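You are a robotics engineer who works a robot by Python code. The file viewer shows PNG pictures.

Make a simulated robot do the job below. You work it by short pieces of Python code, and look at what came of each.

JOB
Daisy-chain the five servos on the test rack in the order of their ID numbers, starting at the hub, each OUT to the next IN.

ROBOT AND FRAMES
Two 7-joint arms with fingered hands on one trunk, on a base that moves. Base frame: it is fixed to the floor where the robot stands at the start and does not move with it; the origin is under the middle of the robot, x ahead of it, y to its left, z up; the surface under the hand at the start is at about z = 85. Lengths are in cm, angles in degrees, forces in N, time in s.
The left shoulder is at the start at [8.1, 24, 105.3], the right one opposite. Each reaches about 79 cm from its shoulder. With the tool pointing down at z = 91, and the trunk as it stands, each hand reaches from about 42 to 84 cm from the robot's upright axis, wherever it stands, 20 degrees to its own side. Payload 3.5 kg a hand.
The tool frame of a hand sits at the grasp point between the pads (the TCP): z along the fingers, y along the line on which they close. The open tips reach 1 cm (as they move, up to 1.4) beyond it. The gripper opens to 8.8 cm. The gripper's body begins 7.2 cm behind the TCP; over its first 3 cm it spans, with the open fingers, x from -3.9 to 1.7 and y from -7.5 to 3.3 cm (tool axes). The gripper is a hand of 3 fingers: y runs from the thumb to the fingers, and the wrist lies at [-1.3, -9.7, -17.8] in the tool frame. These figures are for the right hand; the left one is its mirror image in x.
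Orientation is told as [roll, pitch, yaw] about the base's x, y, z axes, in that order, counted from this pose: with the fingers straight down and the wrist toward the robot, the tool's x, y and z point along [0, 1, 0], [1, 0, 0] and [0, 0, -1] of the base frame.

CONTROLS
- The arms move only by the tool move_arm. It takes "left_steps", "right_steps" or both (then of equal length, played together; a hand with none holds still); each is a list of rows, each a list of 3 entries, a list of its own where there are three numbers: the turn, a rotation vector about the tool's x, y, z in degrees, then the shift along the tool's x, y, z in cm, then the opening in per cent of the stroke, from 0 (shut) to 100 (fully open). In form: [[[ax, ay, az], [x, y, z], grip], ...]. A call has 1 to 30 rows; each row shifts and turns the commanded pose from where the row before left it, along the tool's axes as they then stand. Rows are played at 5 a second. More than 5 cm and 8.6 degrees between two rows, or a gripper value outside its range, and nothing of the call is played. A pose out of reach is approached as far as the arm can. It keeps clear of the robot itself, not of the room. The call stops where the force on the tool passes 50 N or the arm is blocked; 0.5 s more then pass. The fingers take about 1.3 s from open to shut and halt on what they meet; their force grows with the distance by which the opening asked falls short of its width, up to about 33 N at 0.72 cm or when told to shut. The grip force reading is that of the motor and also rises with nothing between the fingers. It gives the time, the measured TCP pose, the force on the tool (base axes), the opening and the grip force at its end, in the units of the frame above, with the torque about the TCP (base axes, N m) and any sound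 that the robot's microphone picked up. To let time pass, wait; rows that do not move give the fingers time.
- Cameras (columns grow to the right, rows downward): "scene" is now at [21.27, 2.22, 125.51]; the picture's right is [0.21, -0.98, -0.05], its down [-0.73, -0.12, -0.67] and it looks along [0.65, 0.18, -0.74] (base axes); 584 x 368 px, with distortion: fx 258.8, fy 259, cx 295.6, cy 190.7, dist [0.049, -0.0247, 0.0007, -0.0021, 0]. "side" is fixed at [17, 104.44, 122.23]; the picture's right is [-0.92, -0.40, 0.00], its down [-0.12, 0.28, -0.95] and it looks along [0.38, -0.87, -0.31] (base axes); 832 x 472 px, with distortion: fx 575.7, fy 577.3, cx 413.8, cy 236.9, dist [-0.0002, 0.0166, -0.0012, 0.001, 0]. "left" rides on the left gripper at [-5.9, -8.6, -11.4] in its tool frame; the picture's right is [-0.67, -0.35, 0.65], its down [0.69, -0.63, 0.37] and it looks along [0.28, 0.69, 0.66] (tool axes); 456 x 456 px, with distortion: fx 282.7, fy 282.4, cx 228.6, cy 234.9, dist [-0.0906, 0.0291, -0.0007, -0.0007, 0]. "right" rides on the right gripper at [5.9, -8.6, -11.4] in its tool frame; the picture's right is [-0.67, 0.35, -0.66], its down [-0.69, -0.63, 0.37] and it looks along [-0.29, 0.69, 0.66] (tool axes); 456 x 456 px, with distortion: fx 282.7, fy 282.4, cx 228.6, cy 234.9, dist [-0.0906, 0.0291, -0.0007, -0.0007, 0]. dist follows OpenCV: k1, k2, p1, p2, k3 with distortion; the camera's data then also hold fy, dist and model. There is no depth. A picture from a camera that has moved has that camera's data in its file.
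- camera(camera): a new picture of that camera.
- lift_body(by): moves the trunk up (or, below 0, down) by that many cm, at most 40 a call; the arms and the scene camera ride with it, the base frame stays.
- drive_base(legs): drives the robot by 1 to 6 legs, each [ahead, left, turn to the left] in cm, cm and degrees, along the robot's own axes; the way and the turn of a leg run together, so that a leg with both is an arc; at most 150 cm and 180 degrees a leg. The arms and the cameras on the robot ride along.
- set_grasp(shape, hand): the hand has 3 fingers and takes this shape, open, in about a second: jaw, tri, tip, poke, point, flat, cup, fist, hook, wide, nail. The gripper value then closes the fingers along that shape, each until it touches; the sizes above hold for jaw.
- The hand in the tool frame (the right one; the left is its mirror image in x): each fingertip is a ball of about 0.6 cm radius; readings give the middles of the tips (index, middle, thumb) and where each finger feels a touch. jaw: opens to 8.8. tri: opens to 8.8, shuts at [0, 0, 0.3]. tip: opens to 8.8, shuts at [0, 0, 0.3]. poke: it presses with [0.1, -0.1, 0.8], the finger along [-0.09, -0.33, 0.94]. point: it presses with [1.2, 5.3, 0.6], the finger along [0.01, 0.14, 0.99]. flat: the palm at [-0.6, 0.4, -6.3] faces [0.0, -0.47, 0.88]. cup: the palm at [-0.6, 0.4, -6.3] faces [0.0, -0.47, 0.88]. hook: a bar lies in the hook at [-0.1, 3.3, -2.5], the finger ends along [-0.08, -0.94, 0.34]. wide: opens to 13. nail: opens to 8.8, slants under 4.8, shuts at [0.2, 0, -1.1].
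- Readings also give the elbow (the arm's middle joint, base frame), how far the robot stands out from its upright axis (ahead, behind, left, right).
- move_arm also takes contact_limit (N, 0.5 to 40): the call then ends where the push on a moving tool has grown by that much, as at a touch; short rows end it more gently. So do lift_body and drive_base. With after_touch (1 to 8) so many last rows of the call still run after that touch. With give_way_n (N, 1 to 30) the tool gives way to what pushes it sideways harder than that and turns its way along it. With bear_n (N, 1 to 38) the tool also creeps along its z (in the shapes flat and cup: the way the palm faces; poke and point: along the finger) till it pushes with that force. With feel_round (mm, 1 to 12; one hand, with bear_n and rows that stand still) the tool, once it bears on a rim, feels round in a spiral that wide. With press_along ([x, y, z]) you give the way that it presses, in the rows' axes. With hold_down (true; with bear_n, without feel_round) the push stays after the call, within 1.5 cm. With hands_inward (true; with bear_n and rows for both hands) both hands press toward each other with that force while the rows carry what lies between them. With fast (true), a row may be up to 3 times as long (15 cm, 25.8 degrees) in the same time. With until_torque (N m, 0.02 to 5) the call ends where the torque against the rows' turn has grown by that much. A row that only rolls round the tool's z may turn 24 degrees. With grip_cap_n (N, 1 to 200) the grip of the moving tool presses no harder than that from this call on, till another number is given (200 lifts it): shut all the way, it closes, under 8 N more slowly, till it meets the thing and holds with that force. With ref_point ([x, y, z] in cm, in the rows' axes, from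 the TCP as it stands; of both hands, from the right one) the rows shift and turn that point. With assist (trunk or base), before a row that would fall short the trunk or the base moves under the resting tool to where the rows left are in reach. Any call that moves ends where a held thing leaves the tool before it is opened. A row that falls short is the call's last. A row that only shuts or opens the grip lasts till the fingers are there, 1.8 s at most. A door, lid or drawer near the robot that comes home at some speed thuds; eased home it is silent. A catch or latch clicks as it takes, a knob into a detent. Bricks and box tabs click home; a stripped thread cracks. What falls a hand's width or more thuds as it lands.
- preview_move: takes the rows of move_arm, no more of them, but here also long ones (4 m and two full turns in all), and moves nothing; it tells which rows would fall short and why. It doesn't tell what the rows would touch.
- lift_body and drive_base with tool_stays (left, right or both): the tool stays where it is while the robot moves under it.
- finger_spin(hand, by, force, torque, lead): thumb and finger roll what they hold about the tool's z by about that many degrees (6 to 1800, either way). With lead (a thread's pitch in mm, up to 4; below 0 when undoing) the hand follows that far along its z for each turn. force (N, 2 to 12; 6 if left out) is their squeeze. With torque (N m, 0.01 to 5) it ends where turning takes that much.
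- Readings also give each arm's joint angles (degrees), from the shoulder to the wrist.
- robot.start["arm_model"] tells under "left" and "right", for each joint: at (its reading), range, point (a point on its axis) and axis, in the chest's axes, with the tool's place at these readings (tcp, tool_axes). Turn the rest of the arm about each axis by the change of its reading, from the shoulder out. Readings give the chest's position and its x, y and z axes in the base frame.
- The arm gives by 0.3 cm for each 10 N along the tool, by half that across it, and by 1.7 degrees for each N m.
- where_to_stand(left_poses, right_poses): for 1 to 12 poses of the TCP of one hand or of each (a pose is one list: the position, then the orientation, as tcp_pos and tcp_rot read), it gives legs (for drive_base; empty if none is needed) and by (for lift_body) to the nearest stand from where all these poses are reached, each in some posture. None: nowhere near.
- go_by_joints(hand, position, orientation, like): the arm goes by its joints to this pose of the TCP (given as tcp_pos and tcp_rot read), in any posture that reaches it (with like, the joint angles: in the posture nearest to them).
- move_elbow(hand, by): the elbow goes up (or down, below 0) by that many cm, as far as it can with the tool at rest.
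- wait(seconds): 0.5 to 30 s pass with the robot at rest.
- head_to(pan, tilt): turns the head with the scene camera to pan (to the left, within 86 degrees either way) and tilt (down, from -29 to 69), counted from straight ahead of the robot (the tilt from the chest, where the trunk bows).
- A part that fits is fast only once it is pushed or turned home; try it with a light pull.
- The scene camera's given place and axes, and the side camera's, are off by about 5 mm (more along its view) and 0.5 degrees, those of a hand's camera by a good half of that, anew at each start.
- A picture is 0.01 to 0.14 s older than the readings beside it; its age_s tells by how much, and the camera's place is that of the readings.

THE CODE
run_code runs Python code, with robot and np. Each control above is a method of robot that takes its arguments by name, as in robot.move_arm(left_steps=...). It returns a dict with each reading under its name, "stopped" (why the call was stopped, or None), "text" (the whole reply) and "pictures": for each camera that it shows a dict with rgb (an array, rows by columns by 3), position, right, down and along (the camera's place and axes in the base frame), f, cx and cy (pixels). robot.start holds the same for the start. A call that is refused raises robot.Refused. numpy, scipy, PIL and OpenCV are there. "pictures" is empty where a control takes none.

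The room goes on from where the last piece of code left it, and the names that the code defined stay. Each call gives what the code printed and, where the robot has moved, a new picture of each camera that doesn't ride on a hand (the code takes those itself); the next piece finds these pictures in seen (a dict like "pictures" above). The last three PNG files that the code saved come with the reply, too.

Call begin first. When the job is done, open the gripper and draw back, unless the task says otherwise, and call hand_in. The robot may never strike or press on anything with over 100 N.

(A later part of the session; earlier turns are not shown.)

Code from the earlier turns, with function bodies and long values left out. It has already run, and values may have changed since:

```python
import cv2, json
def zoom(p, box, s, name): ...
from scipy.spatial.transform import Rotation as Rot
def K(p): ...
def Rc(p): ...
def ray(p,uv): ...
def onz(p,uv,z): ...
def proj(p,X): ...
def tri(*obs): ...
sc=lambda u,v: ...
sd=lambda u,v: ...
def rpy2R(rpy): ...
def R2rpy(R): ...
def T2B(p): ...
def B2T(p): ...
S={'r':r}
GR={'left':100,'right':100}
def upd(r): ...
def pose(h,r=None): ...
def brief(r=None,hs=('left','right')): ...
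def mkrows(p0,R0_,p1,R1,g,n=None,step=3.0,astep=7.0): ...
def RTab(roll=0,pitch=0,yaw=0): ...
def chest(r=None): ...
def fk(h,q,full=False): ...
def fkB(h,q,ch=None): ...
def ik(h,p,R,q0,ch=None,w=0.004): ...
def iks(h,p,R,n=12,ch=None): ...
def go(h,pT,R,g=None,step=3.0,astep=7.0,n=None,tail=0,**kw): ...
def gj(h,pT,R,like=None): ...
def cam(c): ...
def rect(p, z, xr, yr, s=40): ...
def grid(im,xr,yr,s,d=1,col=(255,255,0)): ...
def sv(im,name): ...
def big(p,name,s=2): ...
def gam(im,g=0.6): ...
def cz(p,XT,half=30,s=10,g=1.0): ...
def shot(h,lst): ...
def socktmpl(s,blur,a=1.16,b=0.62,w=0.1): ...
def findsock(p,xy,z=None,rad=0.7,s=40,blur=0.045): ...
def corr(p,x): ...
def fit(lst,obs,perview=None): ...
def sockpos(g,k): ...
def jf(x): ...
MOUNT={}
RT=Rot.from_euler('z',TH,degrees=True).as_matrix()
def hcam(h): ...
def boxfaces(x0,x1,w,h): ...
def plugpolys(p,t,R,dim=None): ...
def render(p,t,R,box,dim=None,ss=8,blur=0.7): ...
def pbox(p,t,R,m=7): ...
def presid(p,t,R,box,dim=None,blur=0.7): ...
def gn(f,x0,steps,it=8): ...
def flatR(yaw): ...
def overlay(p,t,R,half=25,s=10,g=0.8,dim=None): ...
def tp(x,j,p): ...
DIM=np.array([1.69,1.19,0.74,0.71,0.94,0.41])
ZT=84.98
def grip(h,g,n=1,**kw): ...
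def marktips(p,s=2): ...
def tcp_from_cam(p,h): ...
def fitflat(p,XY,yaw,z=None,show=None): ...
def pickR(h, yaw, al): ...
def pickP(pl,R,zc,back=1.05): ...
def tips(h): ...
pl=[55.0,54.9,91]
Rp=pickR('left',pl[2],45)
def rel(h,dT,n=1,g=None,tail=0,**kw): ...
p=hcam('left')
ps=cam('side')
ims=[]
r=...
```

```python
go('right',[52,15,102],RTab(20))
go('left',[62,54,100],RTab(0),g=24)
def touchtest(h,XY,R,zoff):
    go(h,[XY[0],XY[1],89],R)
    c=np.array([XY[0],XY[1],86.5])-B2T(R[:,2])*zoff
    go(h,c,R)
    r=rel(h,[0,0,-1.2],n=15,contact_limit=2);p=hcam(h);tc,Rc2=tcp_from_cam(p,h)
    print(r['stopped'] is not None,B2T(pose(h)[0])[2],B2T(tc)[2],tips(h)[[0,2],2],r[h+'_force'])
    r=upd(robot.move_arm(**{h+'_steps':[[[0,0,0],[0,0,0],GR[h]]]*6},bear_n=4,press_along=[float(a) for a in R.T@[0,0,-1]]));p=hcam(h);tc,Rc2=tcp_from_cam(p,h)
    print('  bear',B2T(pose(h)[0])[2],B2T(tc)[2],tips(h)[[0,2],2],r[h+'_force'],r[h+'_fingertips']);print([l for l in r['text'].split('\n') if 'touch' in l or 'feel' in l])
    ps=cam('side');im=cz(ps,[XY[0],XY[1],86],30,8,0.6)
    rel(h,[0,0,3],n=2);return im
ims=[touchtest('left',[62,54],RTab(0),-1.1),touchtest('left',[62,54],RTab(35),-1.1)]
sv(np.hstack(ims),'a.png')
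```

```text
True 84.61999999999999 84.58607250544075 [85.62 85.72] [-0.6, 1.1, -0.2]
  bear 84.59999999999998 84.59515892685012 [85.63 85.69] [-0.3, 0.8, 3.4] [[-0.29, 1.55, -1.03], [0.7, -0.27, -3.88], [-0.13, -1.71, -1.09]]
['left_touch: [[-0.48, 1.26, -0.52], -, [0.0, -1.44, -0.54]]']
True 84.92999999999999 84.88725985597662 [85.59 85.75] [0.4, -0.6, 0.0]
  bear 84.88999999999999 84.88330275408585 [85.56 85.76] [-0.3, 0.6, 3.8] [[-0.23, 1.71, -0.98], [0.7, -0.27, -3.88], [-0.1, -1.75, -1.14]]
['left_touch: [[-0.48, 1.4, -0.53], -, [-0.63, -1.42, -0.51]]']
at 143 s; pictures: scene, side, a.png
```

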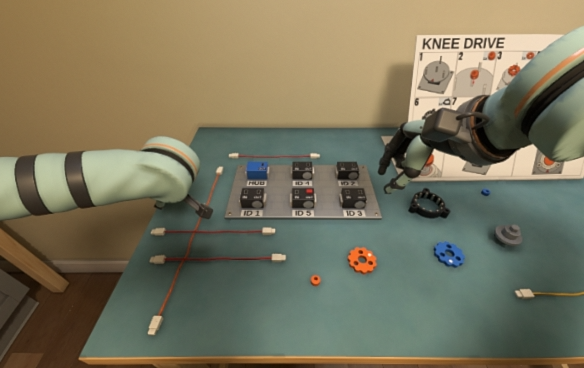

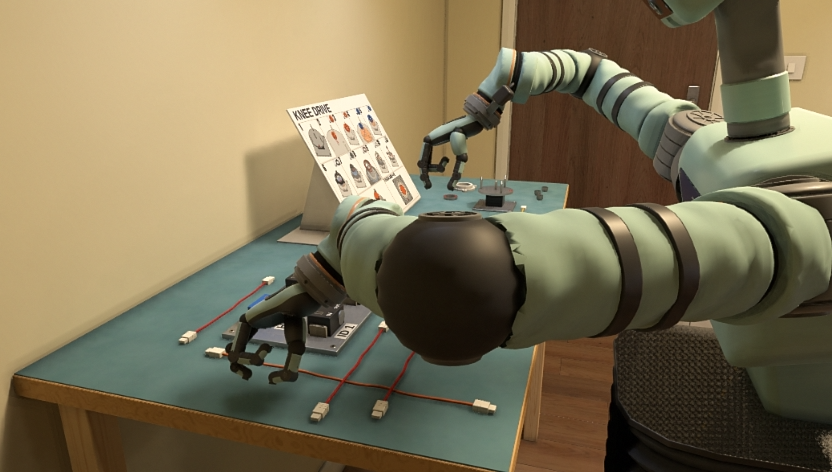

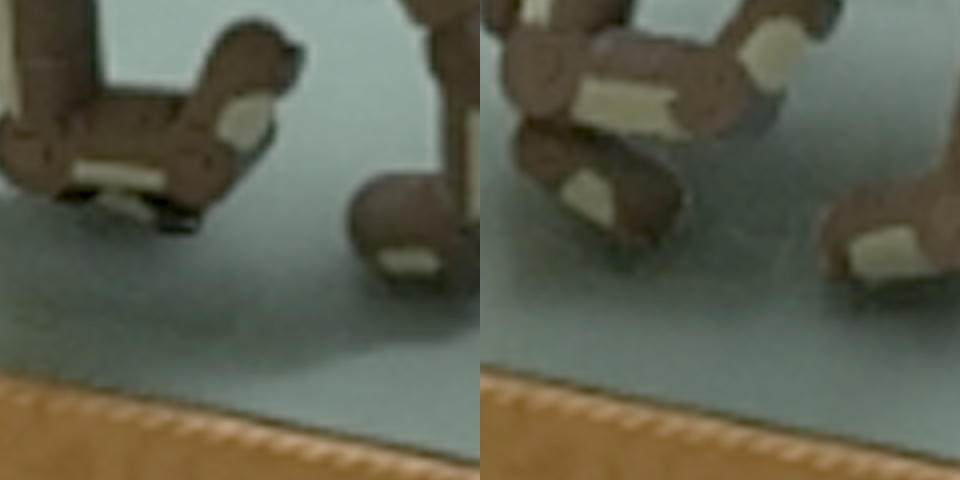

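```python
PC={'left':np.array([-0.18,0,-1.08]),'right':np.array([0.18,0,-1.08])}
def pickP(h,pl,R,zc,back=1.05):
    n=np.array([np.cos(np.radians(pl[2])),np.sin(np.radians(pl[2])),0]);c=np.array([pl[0],pl[1],zc])-back*n
    return c-B2T(R@PC[h])
def est(h):
    p=hcam(h);tc,R=tcp_from_cam(p,h);t,R2=pose(h);return B2T(0.65*tc+0.35*t),R,p
def down(h): return [float(a) for a in pose(h)[1].T@[0,0,-1]]
def touchinfo(h): print([l for l in S['r']['text'].split('\n') if l.startswith(h+'_touch')],S['r'][h+'_fingertips'],S['r'][h+'_opening'],S['r'][h+'_gripper_force'],B2T(S['r'][h+'_force']))
h='left';pl=[55.0,54.9,91];Rp=pickR(h,pl[2],45)
go(h,pickP(h,pl,Rp,89),Rp,g=25)
tg=pickP(h,pl,Rp,86.6);go(h,tg,Rp);e,_,p=est(h);print(tg-e)
rel(h,tg-e+[0,0,-0.4],n=2)
r=rel(h,[0,0,-0.9],n=10,contact_limit=2);e,_,p0=est(h);print(e,pickP(h,pl,Rp,85.6),tips(h))
r=upd(robot.move_arm(left_steps=[[[0,0,0],[0,0,0],25]]*3+[[[0,0,0],[0,0,0],0]]*4,bear_n=3,press_along=down(h),grip_cap_n=6));GR[h]=0;brief(hs=[h]);touchinfo(h)
p1=hcam(h);ps1=cam('side')
r=rel(h,[0,0,1.2],n=3,tail=1);brief(hs=[h]);touchinfo(h);p2=hcam(h);ps2=cam('side')
sv(np.vstack([np.hstack([cz(q,[55,54,85.5+dz],45,5,0.5) for q,dz in ((p0,0),(p1,0),(p2,1.2))]),np.hstack([cz(q,[55,54.5,85.8],25,9,0.7) for q in (ps1,ps1,ps2)])]),'a.png')
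```

```text
[ 0.22  0.05 -0.12]
[55.16 54.77 85.03] [55.   54.74 84.96] [[56.85 53.94 85.58]
 [54.96 52.53 88.33]
 [53.39 53.92 85.75]]
left T [55.2  54.73 85.09] rpyT [45.1  0.3  1.4] F [-0.47  0.26  1.8 ] op 0.9 gf 5.4 q [  93   63  -89  121   87 -133  115] elb [ 37.46  68.56 108.13]
  > left_touch: [[-0.28, 0.44, -0.86], -, [-0.31, -0.73, -1.06]]
  > left joints allow a turn about the tool's z of: [140.0, -50.0]
['left_touch: [[-0.28, 0.44, -0.86], -, [-0.31, -0.73, -1.06]]'] [[-0.25, 0.83, -1.06], [0.68, -0.27, -4.17], [-0.2, -1.25, -1.23]] 0.9 5.4 [-0.47  0.26  1.8 ]
left T [55.18 54.6  86.31] rpyT [45.1  0.4  1.4] F [-0.33  0.55  0.5 ] op 0.78 gf 3.3 q [  95   64  -89  122   89 -134  115] elb [ 37.82  69.05 108.81]
  > left_touch: [[-0.23, 0.34, -1.02], -, [-0.31, -0.7, -1.27]]
  > left joints allow a turn about the tool's z of: [140.0, -40.0]
['left_touch: [[-0.23, 0.34, -1.02], -, [-0.31, -0.7, -1.27]]'] [[-0.29, 0.92, -1.06], [0.66, -0.33, -4.66], [-0.13, -1.18, -1.21]] 0.78 3.3 [-0.33  0.55  0.5 ]
at 151 s; pictures: scene, side, a.png
```

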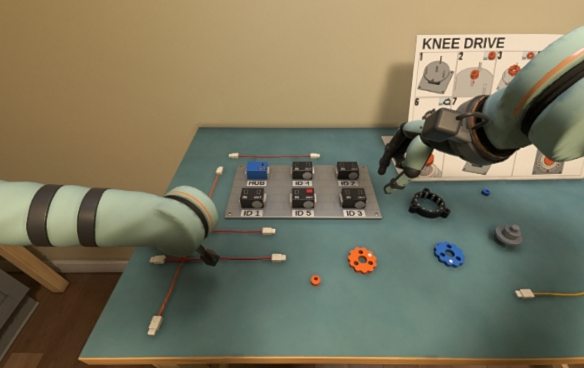

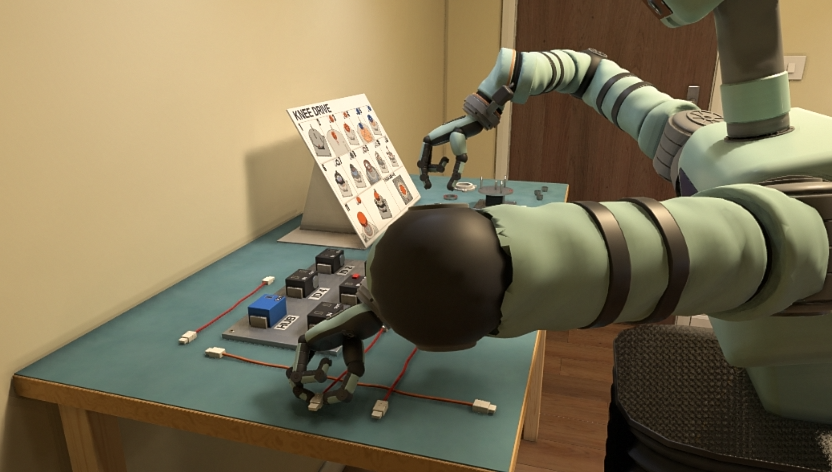

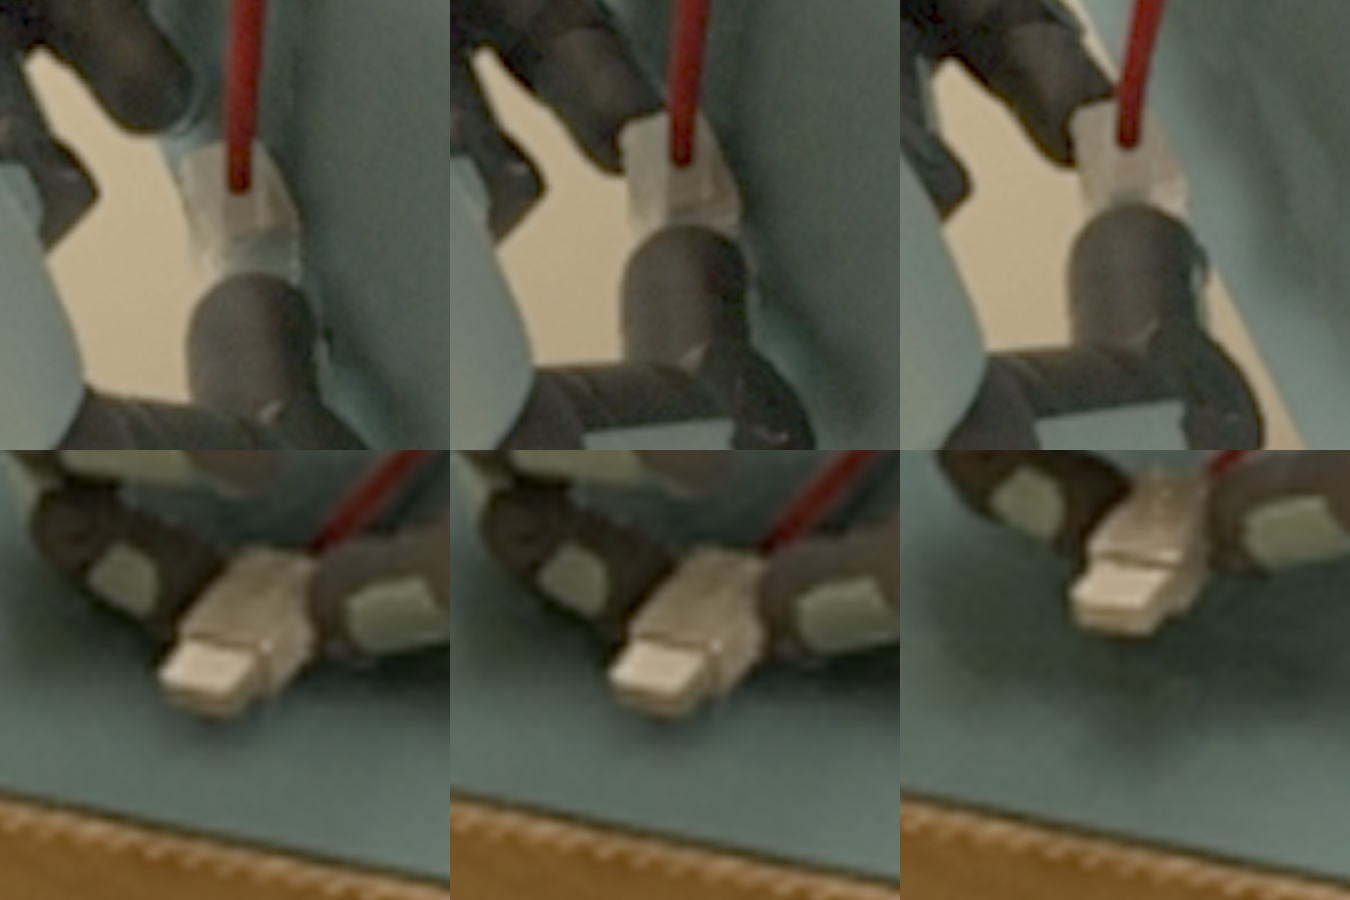

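```python
ims=[];ims2=[]
for cap in (10,16,22):
    r=grip('left',0,4,grip_cap_n=cap);touchinfo('left')
    ims.append(cz(hcam('left'),[55,54,86.7],45,5,0.5));ims2.append(cz(cam('side'),[55,54.5,86.7],25,9,0.7))
sv(np.vstack([np.hstack(ims),np.hstack(ims2)]),'a.png')
```

```text
['left_touch: [[-0.3, 0.47, -0.98], -, [-0.2, -0.83, -1.24]]'] [[-0.26, 0.74, -1.03], [0.66, -0.2, -4.75], [-0.13, -1.18, -1.21]] 0.79 5.3 [-0.84 -0.3   0.2 ]
['left_touch: [[-0.16, 0.36, -0.9], -, [-0.06, -0.74, -1.02]]'] [[-0.27, 0.82, -0.94], [0.73, -0.27, -5.0], [-0.13, -1.18, -1.21]] 0.62 6.8 [ 0.04  1.1  -0.3 ]
['left_touch: [[-0.41, 0.46, -0.99], -, [-0.22, -0.82, -1.13]]'] [[-0.34, 0.76, -0.95], [0.68, -0.11, -5.0], [-0.13, -1.18, -1.21]] 0.58 9.6 [-0.19 -0.68  0.3 ]
at 154 s; pictures: scene, side, a.png
```

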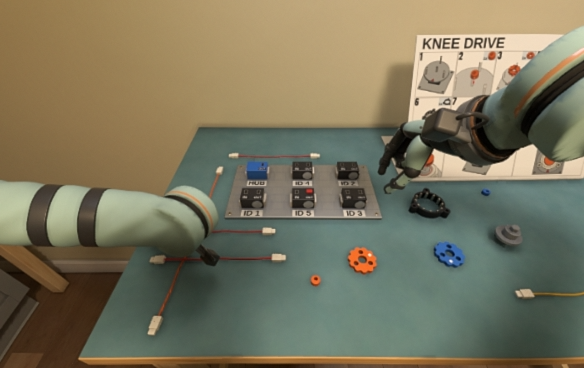

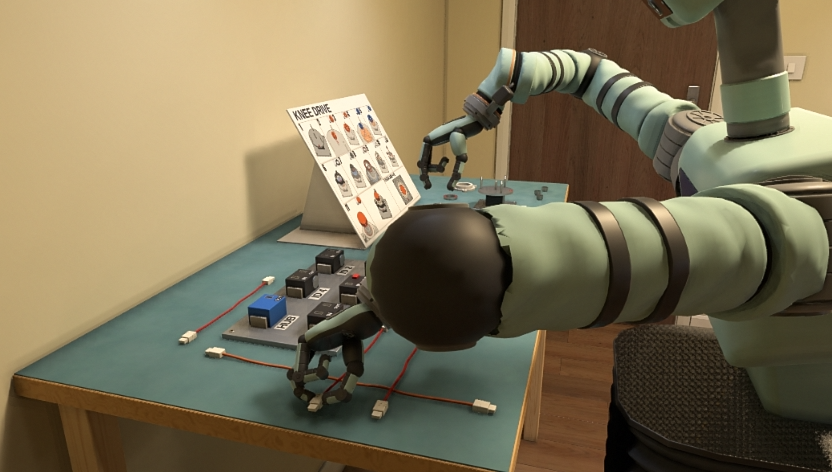

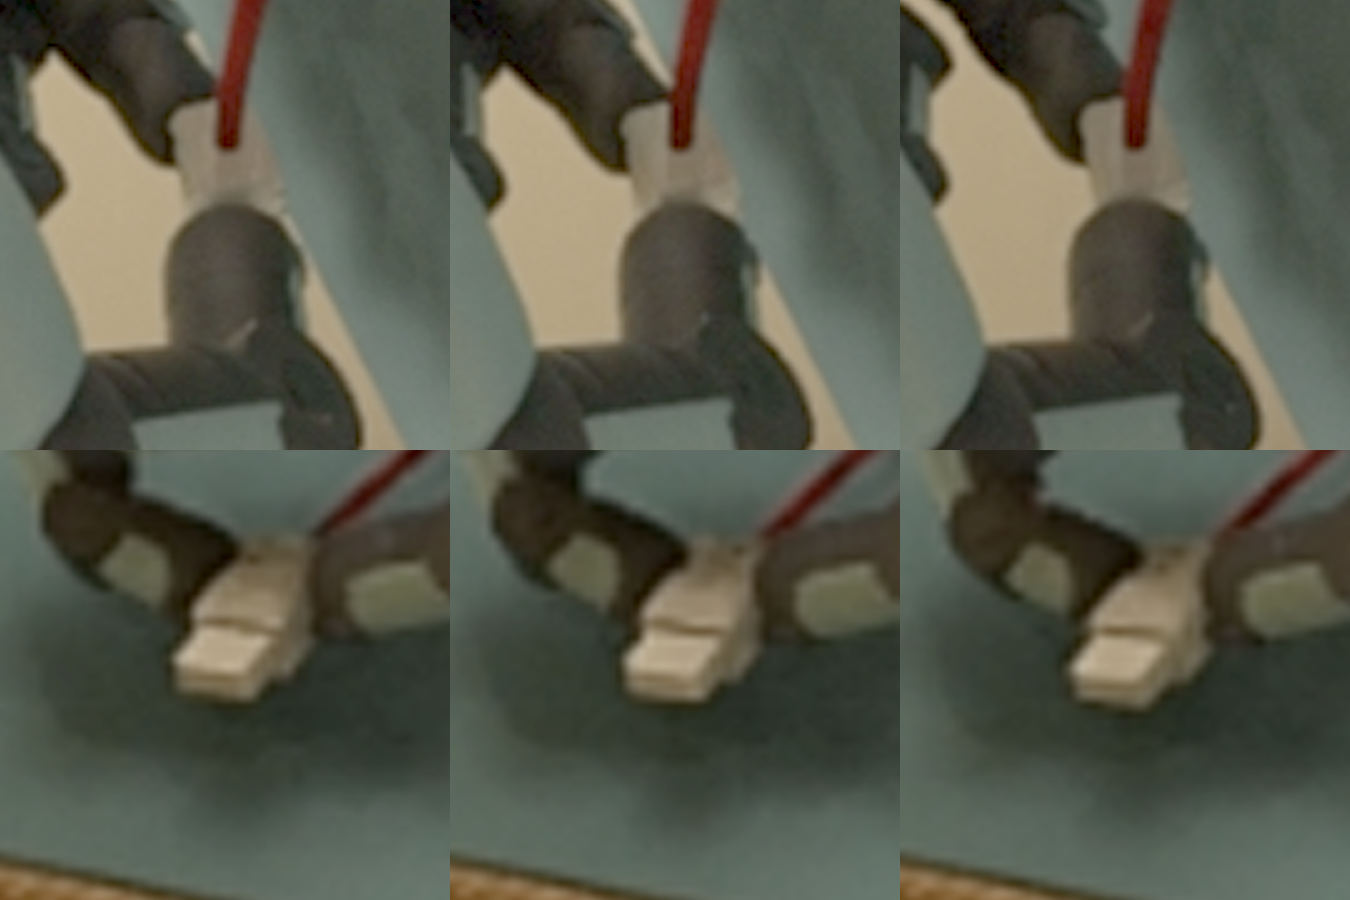

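```python
def gop(h,c,R,**kw): return go(h,np.array(c,float)-B2T(R@PC[h]),R,**kw)
r=gop('left',[55,52,88],RTab(0),astep=5);touchinfo('left');s1=cam('side');
r=gop('left',[55,50,88.5],RTab(-45),astep=5);touchinfo('left');brief()
p=hcam('left');big(p,'a.png');s2=cam('side')
sv(np.hstack([cz(s1,[55,45,87],110,3,0.7),cz(s2,[55,45,87],110,3,0.7)]),'b.png')
```

```text
['left_touch: [[-0.45, 0.34, -0.99], -, [-0.27, -0.72, -1.04]]'] [[-0.34, 0.76, -0.95], [0.68, -0.11, -5.0], [-0.21, -1.28, -1.23]] 0.58 9.9 [-0.53 -0.23  0.1 ]
['left_touch: [[-0.31, 0.31, -1.01], -, [-0.43, -0.82, -1.11]]'] [[-0.32, 0.71, -0.97], [0.68, -0.11, -5.0], [-0.33, -1.18, -1.26]] 0.62 9.9 [ 0.01  0.1  -1.3 ]
left T [54.96 49.42 87.35] rpyT [-45.2   0.1  -0.1] F [ 0.01  0.1  -1.3 ] op 0.62 gf 9.9 q [ 61  93 -62 119  92 -18  63] elb [ 23.22  78.94 108.76]
right T [ 51.86  15.1  101.85] rpyT [20.2 -0.2 -0.2] F [ 0.39  0.66 -1.  ] op 2.5 gf 0.1 q [113  81 -75 129 100 -75 110] elb [ 31.   -18.37 117.8 ]
  > left_touch: [[-0.31, 0.31, -1.01], -, [-0.43, -0.82, -1.11]]
  > left joints allow a turn about the tool's z of: [0.0, 0.0]
at 158 s; pictures: scene, side, a.png, b.png
```

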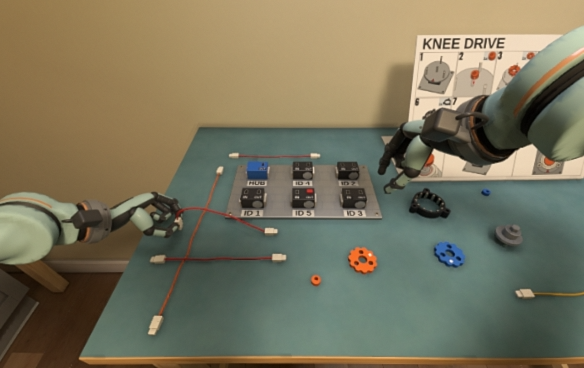

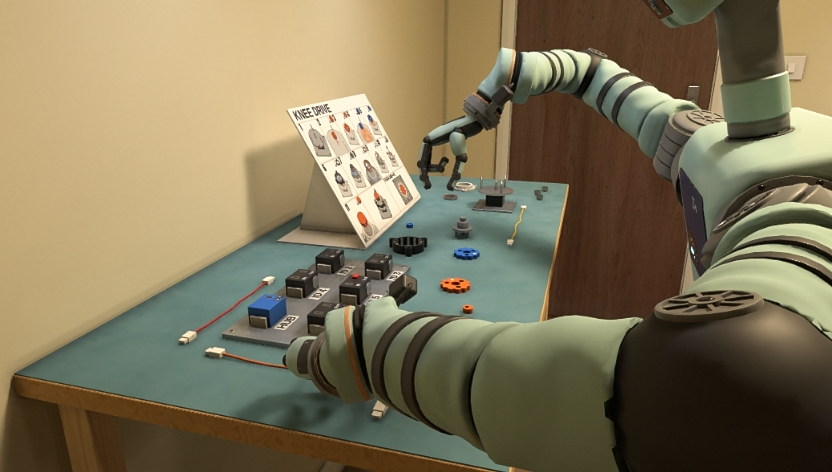

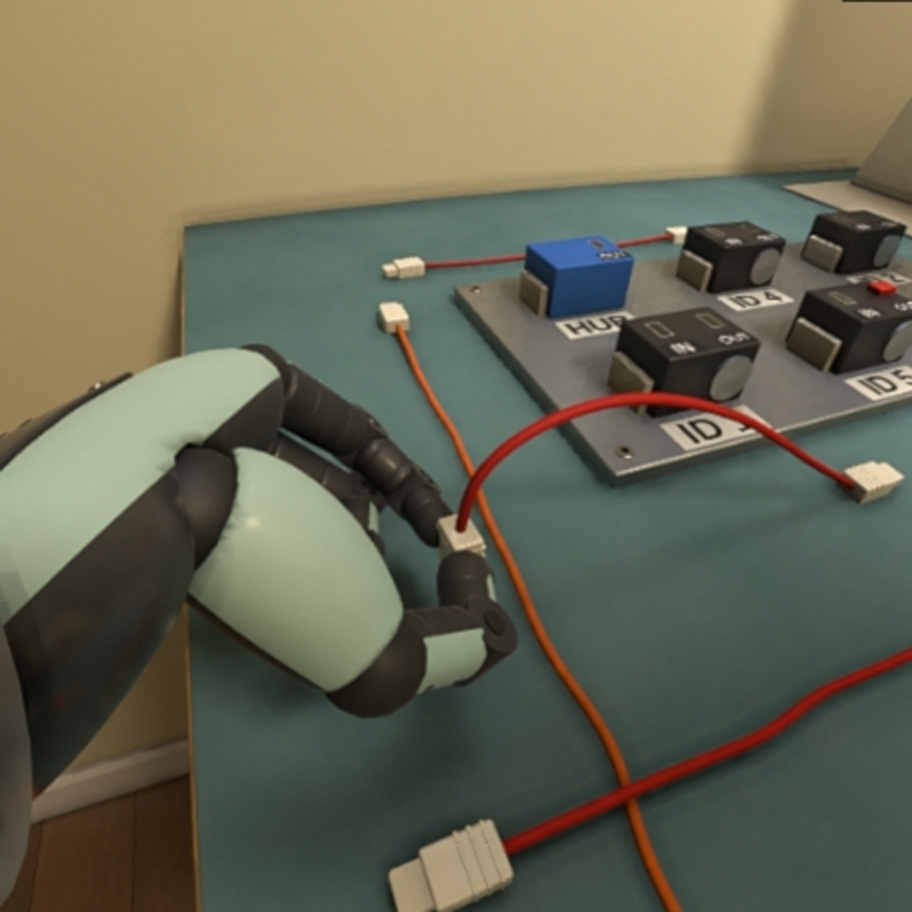

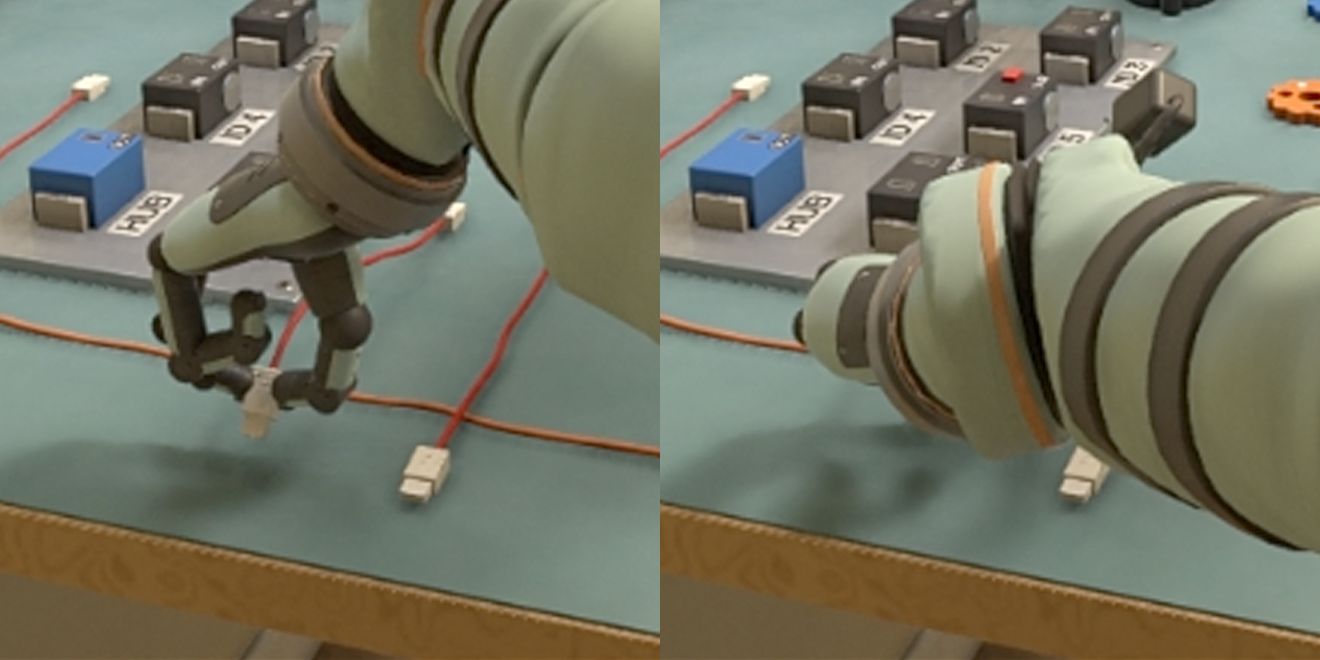

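```python
r=upd(robot.set_grasp(shape='nail',hand='right'));GR['right']=100
go('right',[53,28,96],RTab(10),g=25);go('right',[53,29,90],RTab(20));upd(robot.wait(seconds=0.5));brief()
pr=hcam('right');pl_=hcam('left');big(pr,'a.png')
sv(np.hstack([cz(pr,[55,32,85.5],35,7,0.7),cz(pl_,[55,32,85.5],35,7,0.7),cz(pr,[55,50,88],35,7,0.7)]),'b.png')
```

```text
left T [54.86 49.33 87.26] rpyT [-45.3   0.2  -0.1] F [ 0.72 -0.7   0.2 ] op 0.61 gf 9.9 q [ 61  93 -62 119  92 -18  63] elb [ 23.42  79.18 108.77]
right T [53.2  28.91 90.24] rpyT [19.7  0.   0.1] F [-0.09  0.11 -0.1 ] op 2.12 gf 0.1 q [106  48 -84 120  76 -80 135] elb [ 41.6   -6.53 111.96]
  > left_touch: [[-0.24, 0.4, -0.96], -, [-0.27, -0.86, -1.05]]
at 163 s; pictures: scene, side, a.png, b.png
```

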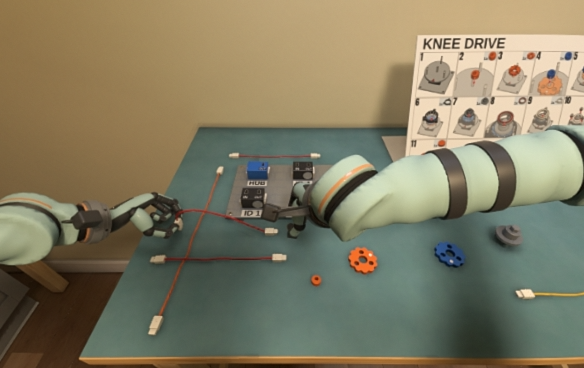

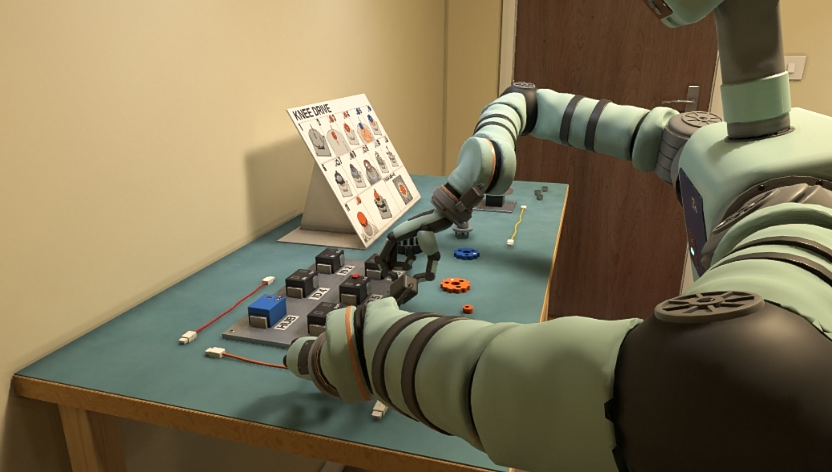

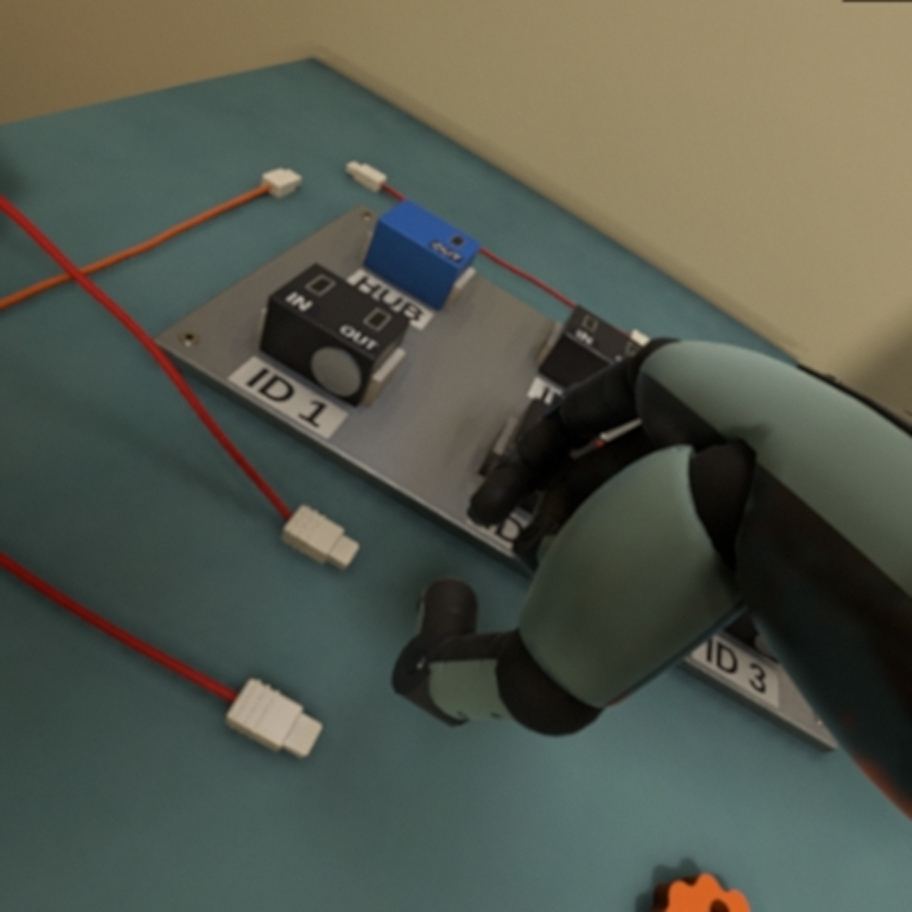

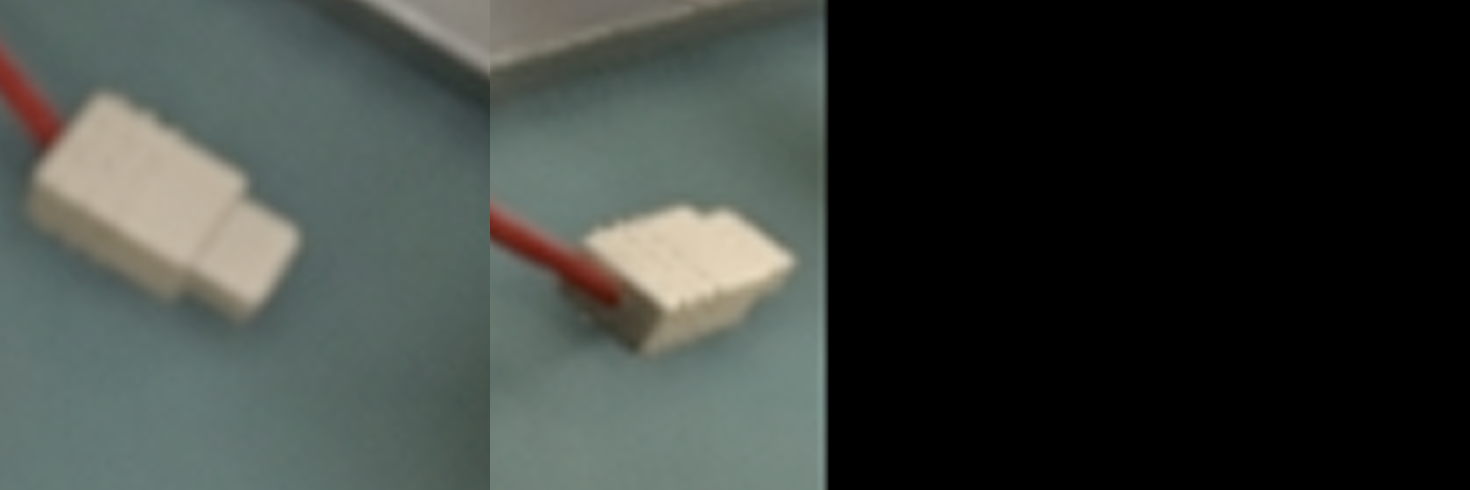

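```python
def plugR(yaw,pitch=0,roll=0): return RT@Rot.from_euler('ZYX',[yaw,pitch,roll],degrees=True).as_matrix()
def blobc(p,XY,z,rad=3):
    xr=(XY[0]-rad,XY[0]+rad);yr=(XY[1]-rad,XY[1]+rad);im=rect(p,z,xr,yr,20).astype(float)
    m=((im[...,0]>im[...,1]*0.98)&(im[...,0]<im[...,1]*1.3)&(im[...,1]>90)&(im[...,2]>0.55*im[...,0])&(im[...,2]<0.92*im[...,0])).astype(np.uint8)
    m=cv2.morphologyEx(m,cv2.MORPH_OPEN,np.ones((7,7)));n,lab,st,ce=cv2.connectedComponentsWithStats(m)
    c=[(np.linalg.norm(ce[i]-20*rad),i) for i in range(1,n) if 500<st[i,4]<4500];i=min(c)[1]
    return np.array([xr[1]-ce[i][1]/20,yr[1]-ce[i][0]/20])
def lowest(t,R):
    V=np.vstack([c for c,n in boxfaces(-DIM[0],0,DIM[1],DIM[2])+boxfaces(0,DIM[3],DIM[4],DIM[5])]);return (V@R.T+t)[:,2].min()
def fit6(ps,x0,show=None,zsup=None):
    # x = X,Y,Z,yaw,pitch(down +),roll ; later views may shift a little
    zsup=ZT if zsup is None else zsup;n=len(ps);x=np.r_[x0,np.zeros(3*(n-1))]
    def tp(x,i): return T2B(x[:3])+(x[3+3*i:6+3*i] if i else 0),plugR(*x[3:6])
    for rep in range(3):
        bx=[pbox(p,*tp(x,i)) for i,p in enumerate(ps)]
        f=lambda x:np.concatenate([presid(p,*tp(x,i),bx[i],None,0.9 if p.get('hand')=='right' else 0.7) for i,p in enumerate(ps)]+[x[6:]*300,[(lowest(*tp(x,0))-zsup)*(1000 if zsup else 0)]])
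        x,e=gn(f,x,[.03]*3+[2]*3+[.03]*(3*n-3),it=6)
    if show is not None: show+= [overlay(p,*tp(x,i),half=30,s=7) for i,p in enumerate(ps)]
    return x,round(e,1)
sh=[];c=blobc(pr,[55,33],85.7);print(c)
x,e=fit6([pr,pl_],[c[0],c[1]-0.5,85.4,-90,12,0],sh);print(x,e);sv(np.hstack(sh),'a.png')
```

```text
[54.88 32.84]
[ 54.91  32.29  85.39 -89.84   0.8    1.22   0.09  -0.01  -0.08] 5.7
at 163 s; pictures: a.png
```

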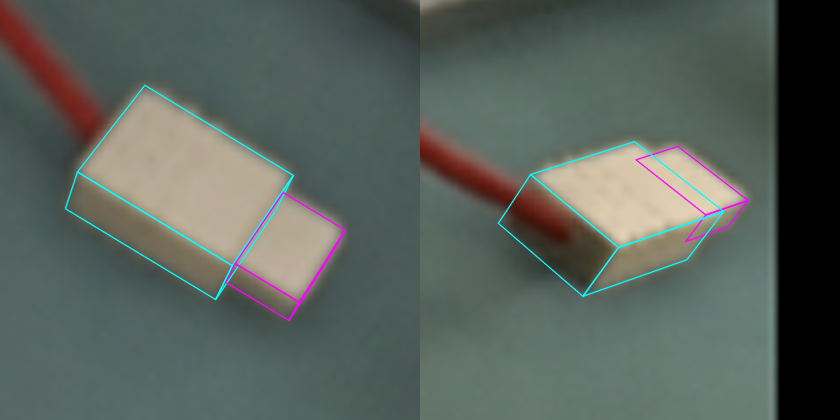

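```python
def prev(h,pT,R):
    p0,R0_=pose(h);r=robot.preview_move(**{h+'_steps':mkrows(p0,R0_,T2B(pT),R,GR[h],step=4,astep=8)});print(r['text'][:600])
for yw in (0,-20,-35):
    R=RTab(-45,0,yw);c=np.array([55,51,88.3])-B2T(R@PC['left'])
    q,e,m=ik('left',T2B(c),R,S['r']['left_joint angles']);print(yw,np.round(q),e,m,'cam',c+B2T(R@MOUNT['left'][0]),'wrist',c+B2T(R@[1.3,-9.7,-17.8]),[B2T(a) for a in fkB('left',q)[2][3:]])
plr=[54.95,32.29,-90];Rr=pickR('right',-90,45);c=pickP('right',plr,Rr,87)
q,e,m=ik('right',T2B(c),Rr,S['r']['right_joint angles']);print(np.round(q),e,m,'cam',c+B2T(Rr@MOUNT['right'][0]),[B2T(a) for a in fkB('right',q)[2][3:]])
prev('right',c,Rr)
R=RTab(-45,0,-25);prev('left',np.array([55,51,88.3])-B2T(R@PC['left']),R)
```

```text
0 [ 38.  87. -33. 116.  97. -30.  59.] 0.0002857976311511753 27.568935612763283 cam [46.37 54.07 99.32] wrist [45.3  63.87 99.08] [array([ 21.79,  79.66, 103.76]), array([ 30.54,  76.12, 102.03]), array([45.31, 63.83, 99.09]), array([48.62, 60.73, 95.98])]
-20 [ 37.  72. -20. 102. 127. -60.  29.] 0.0012499525977380803 36.62141628583292 cam [47.94 56.83 99.32] wrist [50.29 66.41 99.08] [array([23.93, 77.68, 97.26]), array([33.32, 75.7 , 97.33]), array([50.29, 66.37, 99.09]), array([52.33, 62.33, 95.98])]
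-35 [ 45.  67. -23.  91. 141. -79.  19.] 0.005405165267799642 23.010016561091533 cam [49.69 58.46 99.32] wrist [54.44 67.11 99.08] [array([27.17, 75.76, 96.34]), array([36.7 , 74.66, 96.59]), array([54.42, 67.07, 99.09]), array([55.35, 62.63, 95.98])]
[ 121.    1. -104.   68.  117. -125.  118.] 0.0006846587254693381 24.137070023944368 cam [46.58 44.09 89.92] [array([ 39.69,  18.52, 111.66]), array([ 43.28,  26.88, 108.61]), array([45.26, 44.11, 99.83]), array([48.57, 41.02, 96.72])]
every row is in reach
right fingertips at the last pose, as now bent (base frame): [[51.8, 40.5, 86.7], [49.6, 41.7, 89.4], [48.4, 40.1, 86.8]]
every row is in reach
left fingertips at the last pose, as now bent (base frame): [[48.7, 57.1, 88.4], [49.1, 60.7, 90.6], [47.0, 57.8, 88.6]]
at 163 s; pictures: scene, side
```

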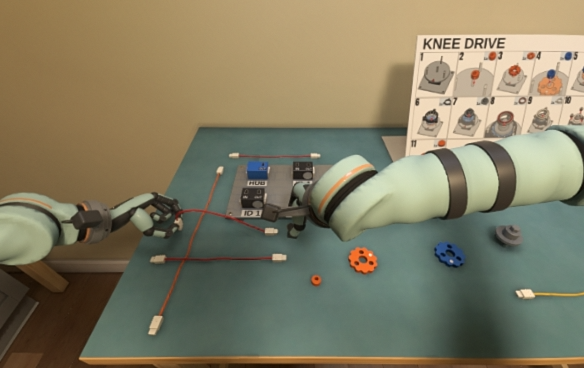

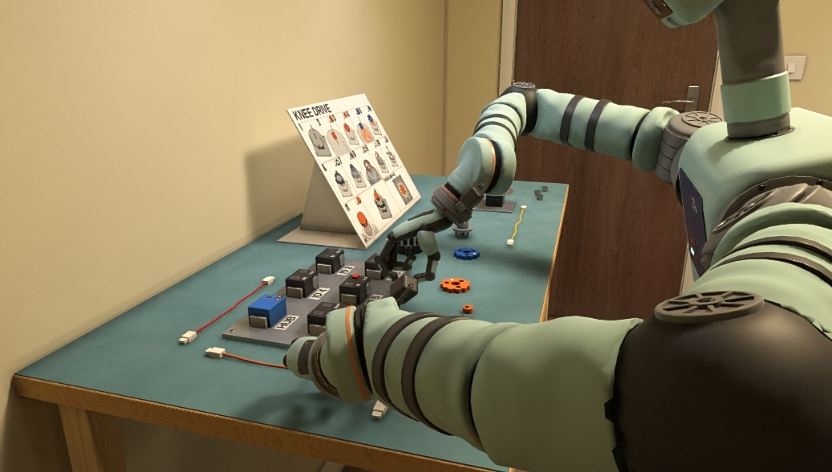

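```python
go('right',[52,28,94],RTab(15))
r=gop('left',[48,53,88.3],RTab(-45,0,0),step=1.0);touchinfo('left')
r=gop('left',[47,55,88.3],RTab(-45,0,0),step=0.7);touchinfo('left')
upd(robot.wait(seconds=0.5));pr=hcam('right');pl_=hcam('left');sv(np.hstack([pl_['rgb'],pr['rgb']]).repeat(2,0).repeat(2,1),'a.png');brief()
```

```text
['left_touch: [[-0.31, 0.4, -0.97], -, [-0.28, -0.76, -1.11]]'] [[-0.32, 0.71, -0.97], [0.68, -0.11, -5.0], [-0.3, -1.19, -1.23]] 0.61 9.9 [-0.13  0.52 -0.4 ]
['left_touch: [[-0.22, 0.33, -0.98], -, [-0.13, -0.82, -1.04]]'] [[-0.32, 0.71, -0.97], [0.68, -0.11, -5.0], [-0.09, -1.21, -1.16]] 0.61 9.8 [ 0.06 -0.31 -0.8 ]
left T [46.93 54.32 87.17] rpyT [-44.6  -0.2  -0.1] F [ 0.06  0.5  -0.6 ] op 0.59 gf 9.9 q [-10  94   7 127 107 -22  43] elb [ 12.89  81.43 107.76]
right T [51.88 28.15 93.76] rpyT [15.4 -0.3  0.1] F [ 0.71  0.82 -0.4 ] op 2.12 gf 0.0 q [113  50 -84 121  85 -85 134] elb [ 40.76  -6.14 115.96]
  > left_touch: [[-0.28, 0.34, -0.93], -, [-0.23, -0.71, -1.11]]
at 170 s; pictures: scene, side, a.png
```

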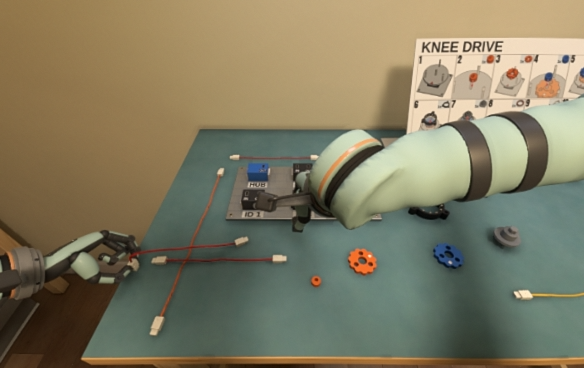

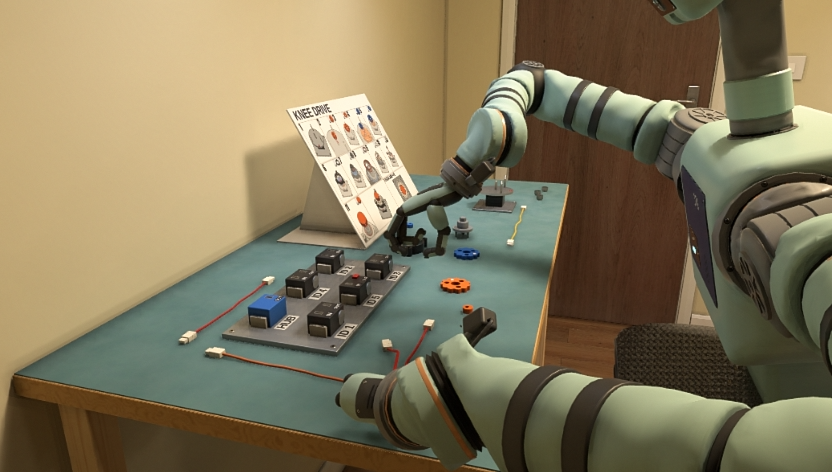

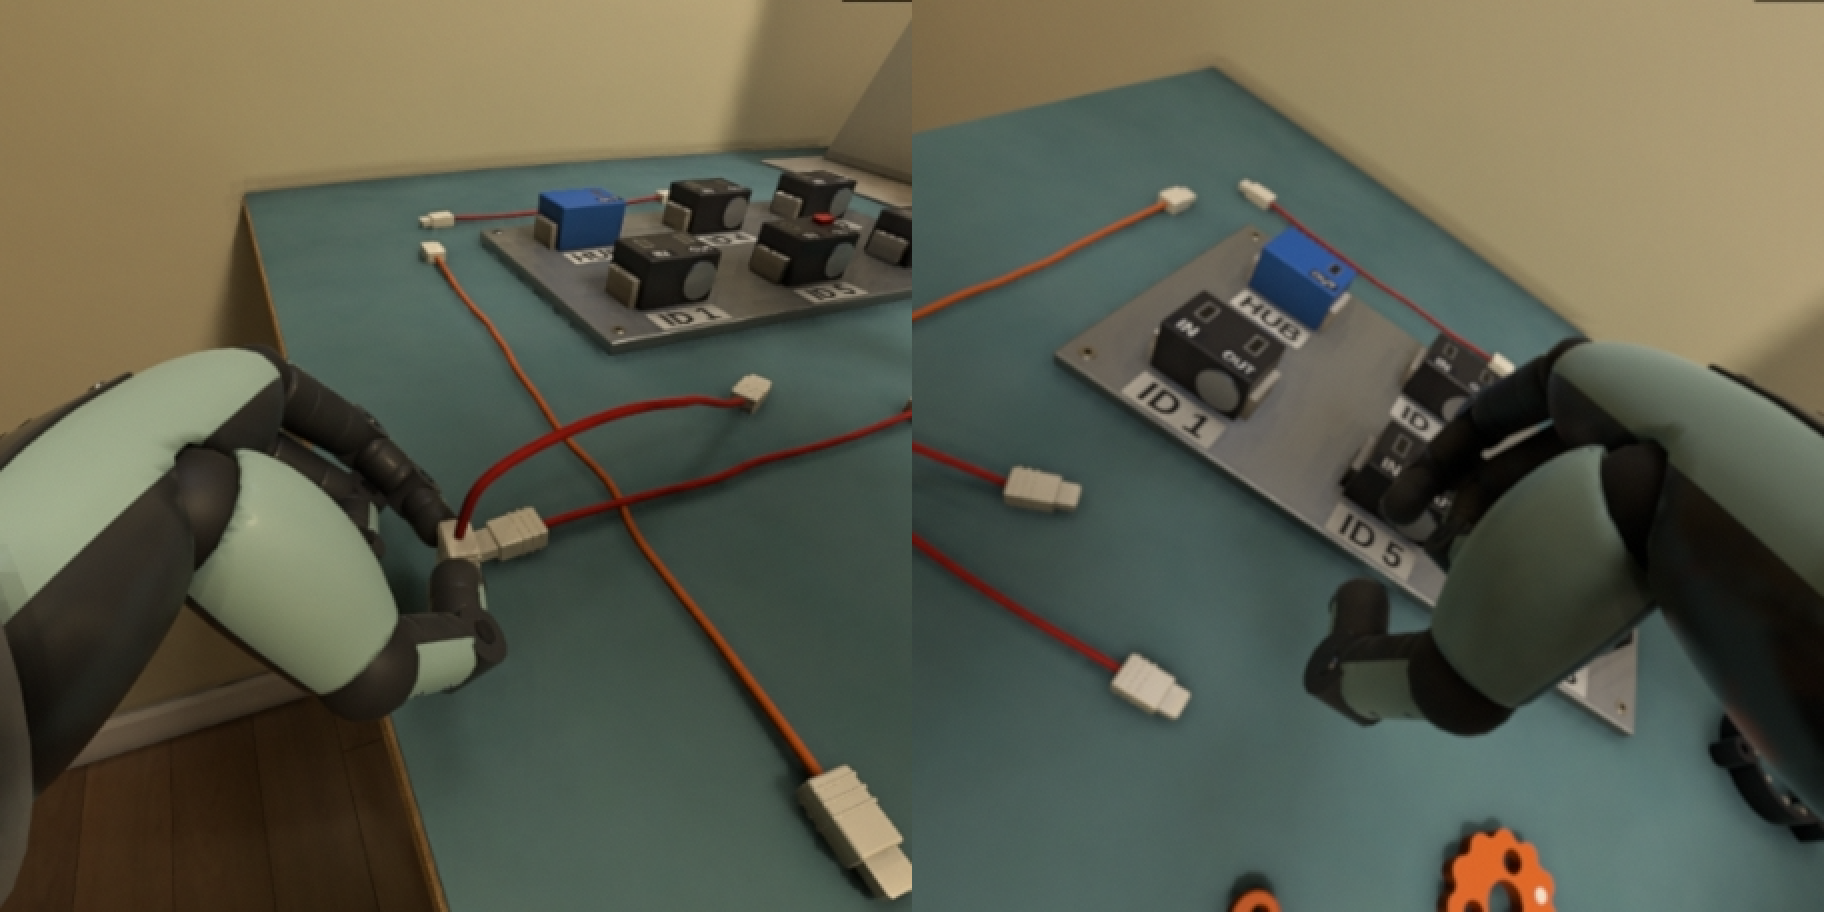

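```python
sh=[];c=blobc(pr,[53,37.5],85.7);print(c)
x,e=fit6([pr,pl_],[c[0]+.2,c[1]-0.5,85.4,-70,0,0],sh);print(x,e)
h='right';plr=[x[0]+x[6]/2,x[1]+x[7]/2,x[3]];Rr=pickR(h,plr[2],45);c=pickP(h,plr,Rr,89)
q,e,m=ik('right',T2B(c),Rr,S['r']['right_joint angles']);print(np.round(q),e,m,'cam',c+B2T(Rr@MOUNT['right'][0]),[B2T(a) for a in fkB('right',q)[2][3:]])
print('left cam',B2T(pl_['position']))
prev('right',c,Rr);sv(np.hstack(sh),'a.png')
```

```text
[52.93 38.25]
[ 53.2   37.77  85.37 -63.48   0.09   1.42   0.01   0.06  -0.02] 3.5
[ 120.    4.  -95.   82.   96. -118.  103.] 0.00045296512828822797 26.76231980034333 cam [40.45 44.63 91.92] [array([ 40.27,  17.26, 112.18]), array([ 41.79,  26.3 , 109.33]), array([ 39.25,  44.06, 101.83]), array([43.6 , 42.76, 98.72])]
left cam [38.18 57.86 99.08]
every row is in reach
right fingertips at the last pose, as now bent (base frame): [[48.8, 46.1, 88.8], [46.4, 46.2, 91.6], [46.0, 44.2, 89.0]]
at 170 s; pictures: scene, side, a.png
```

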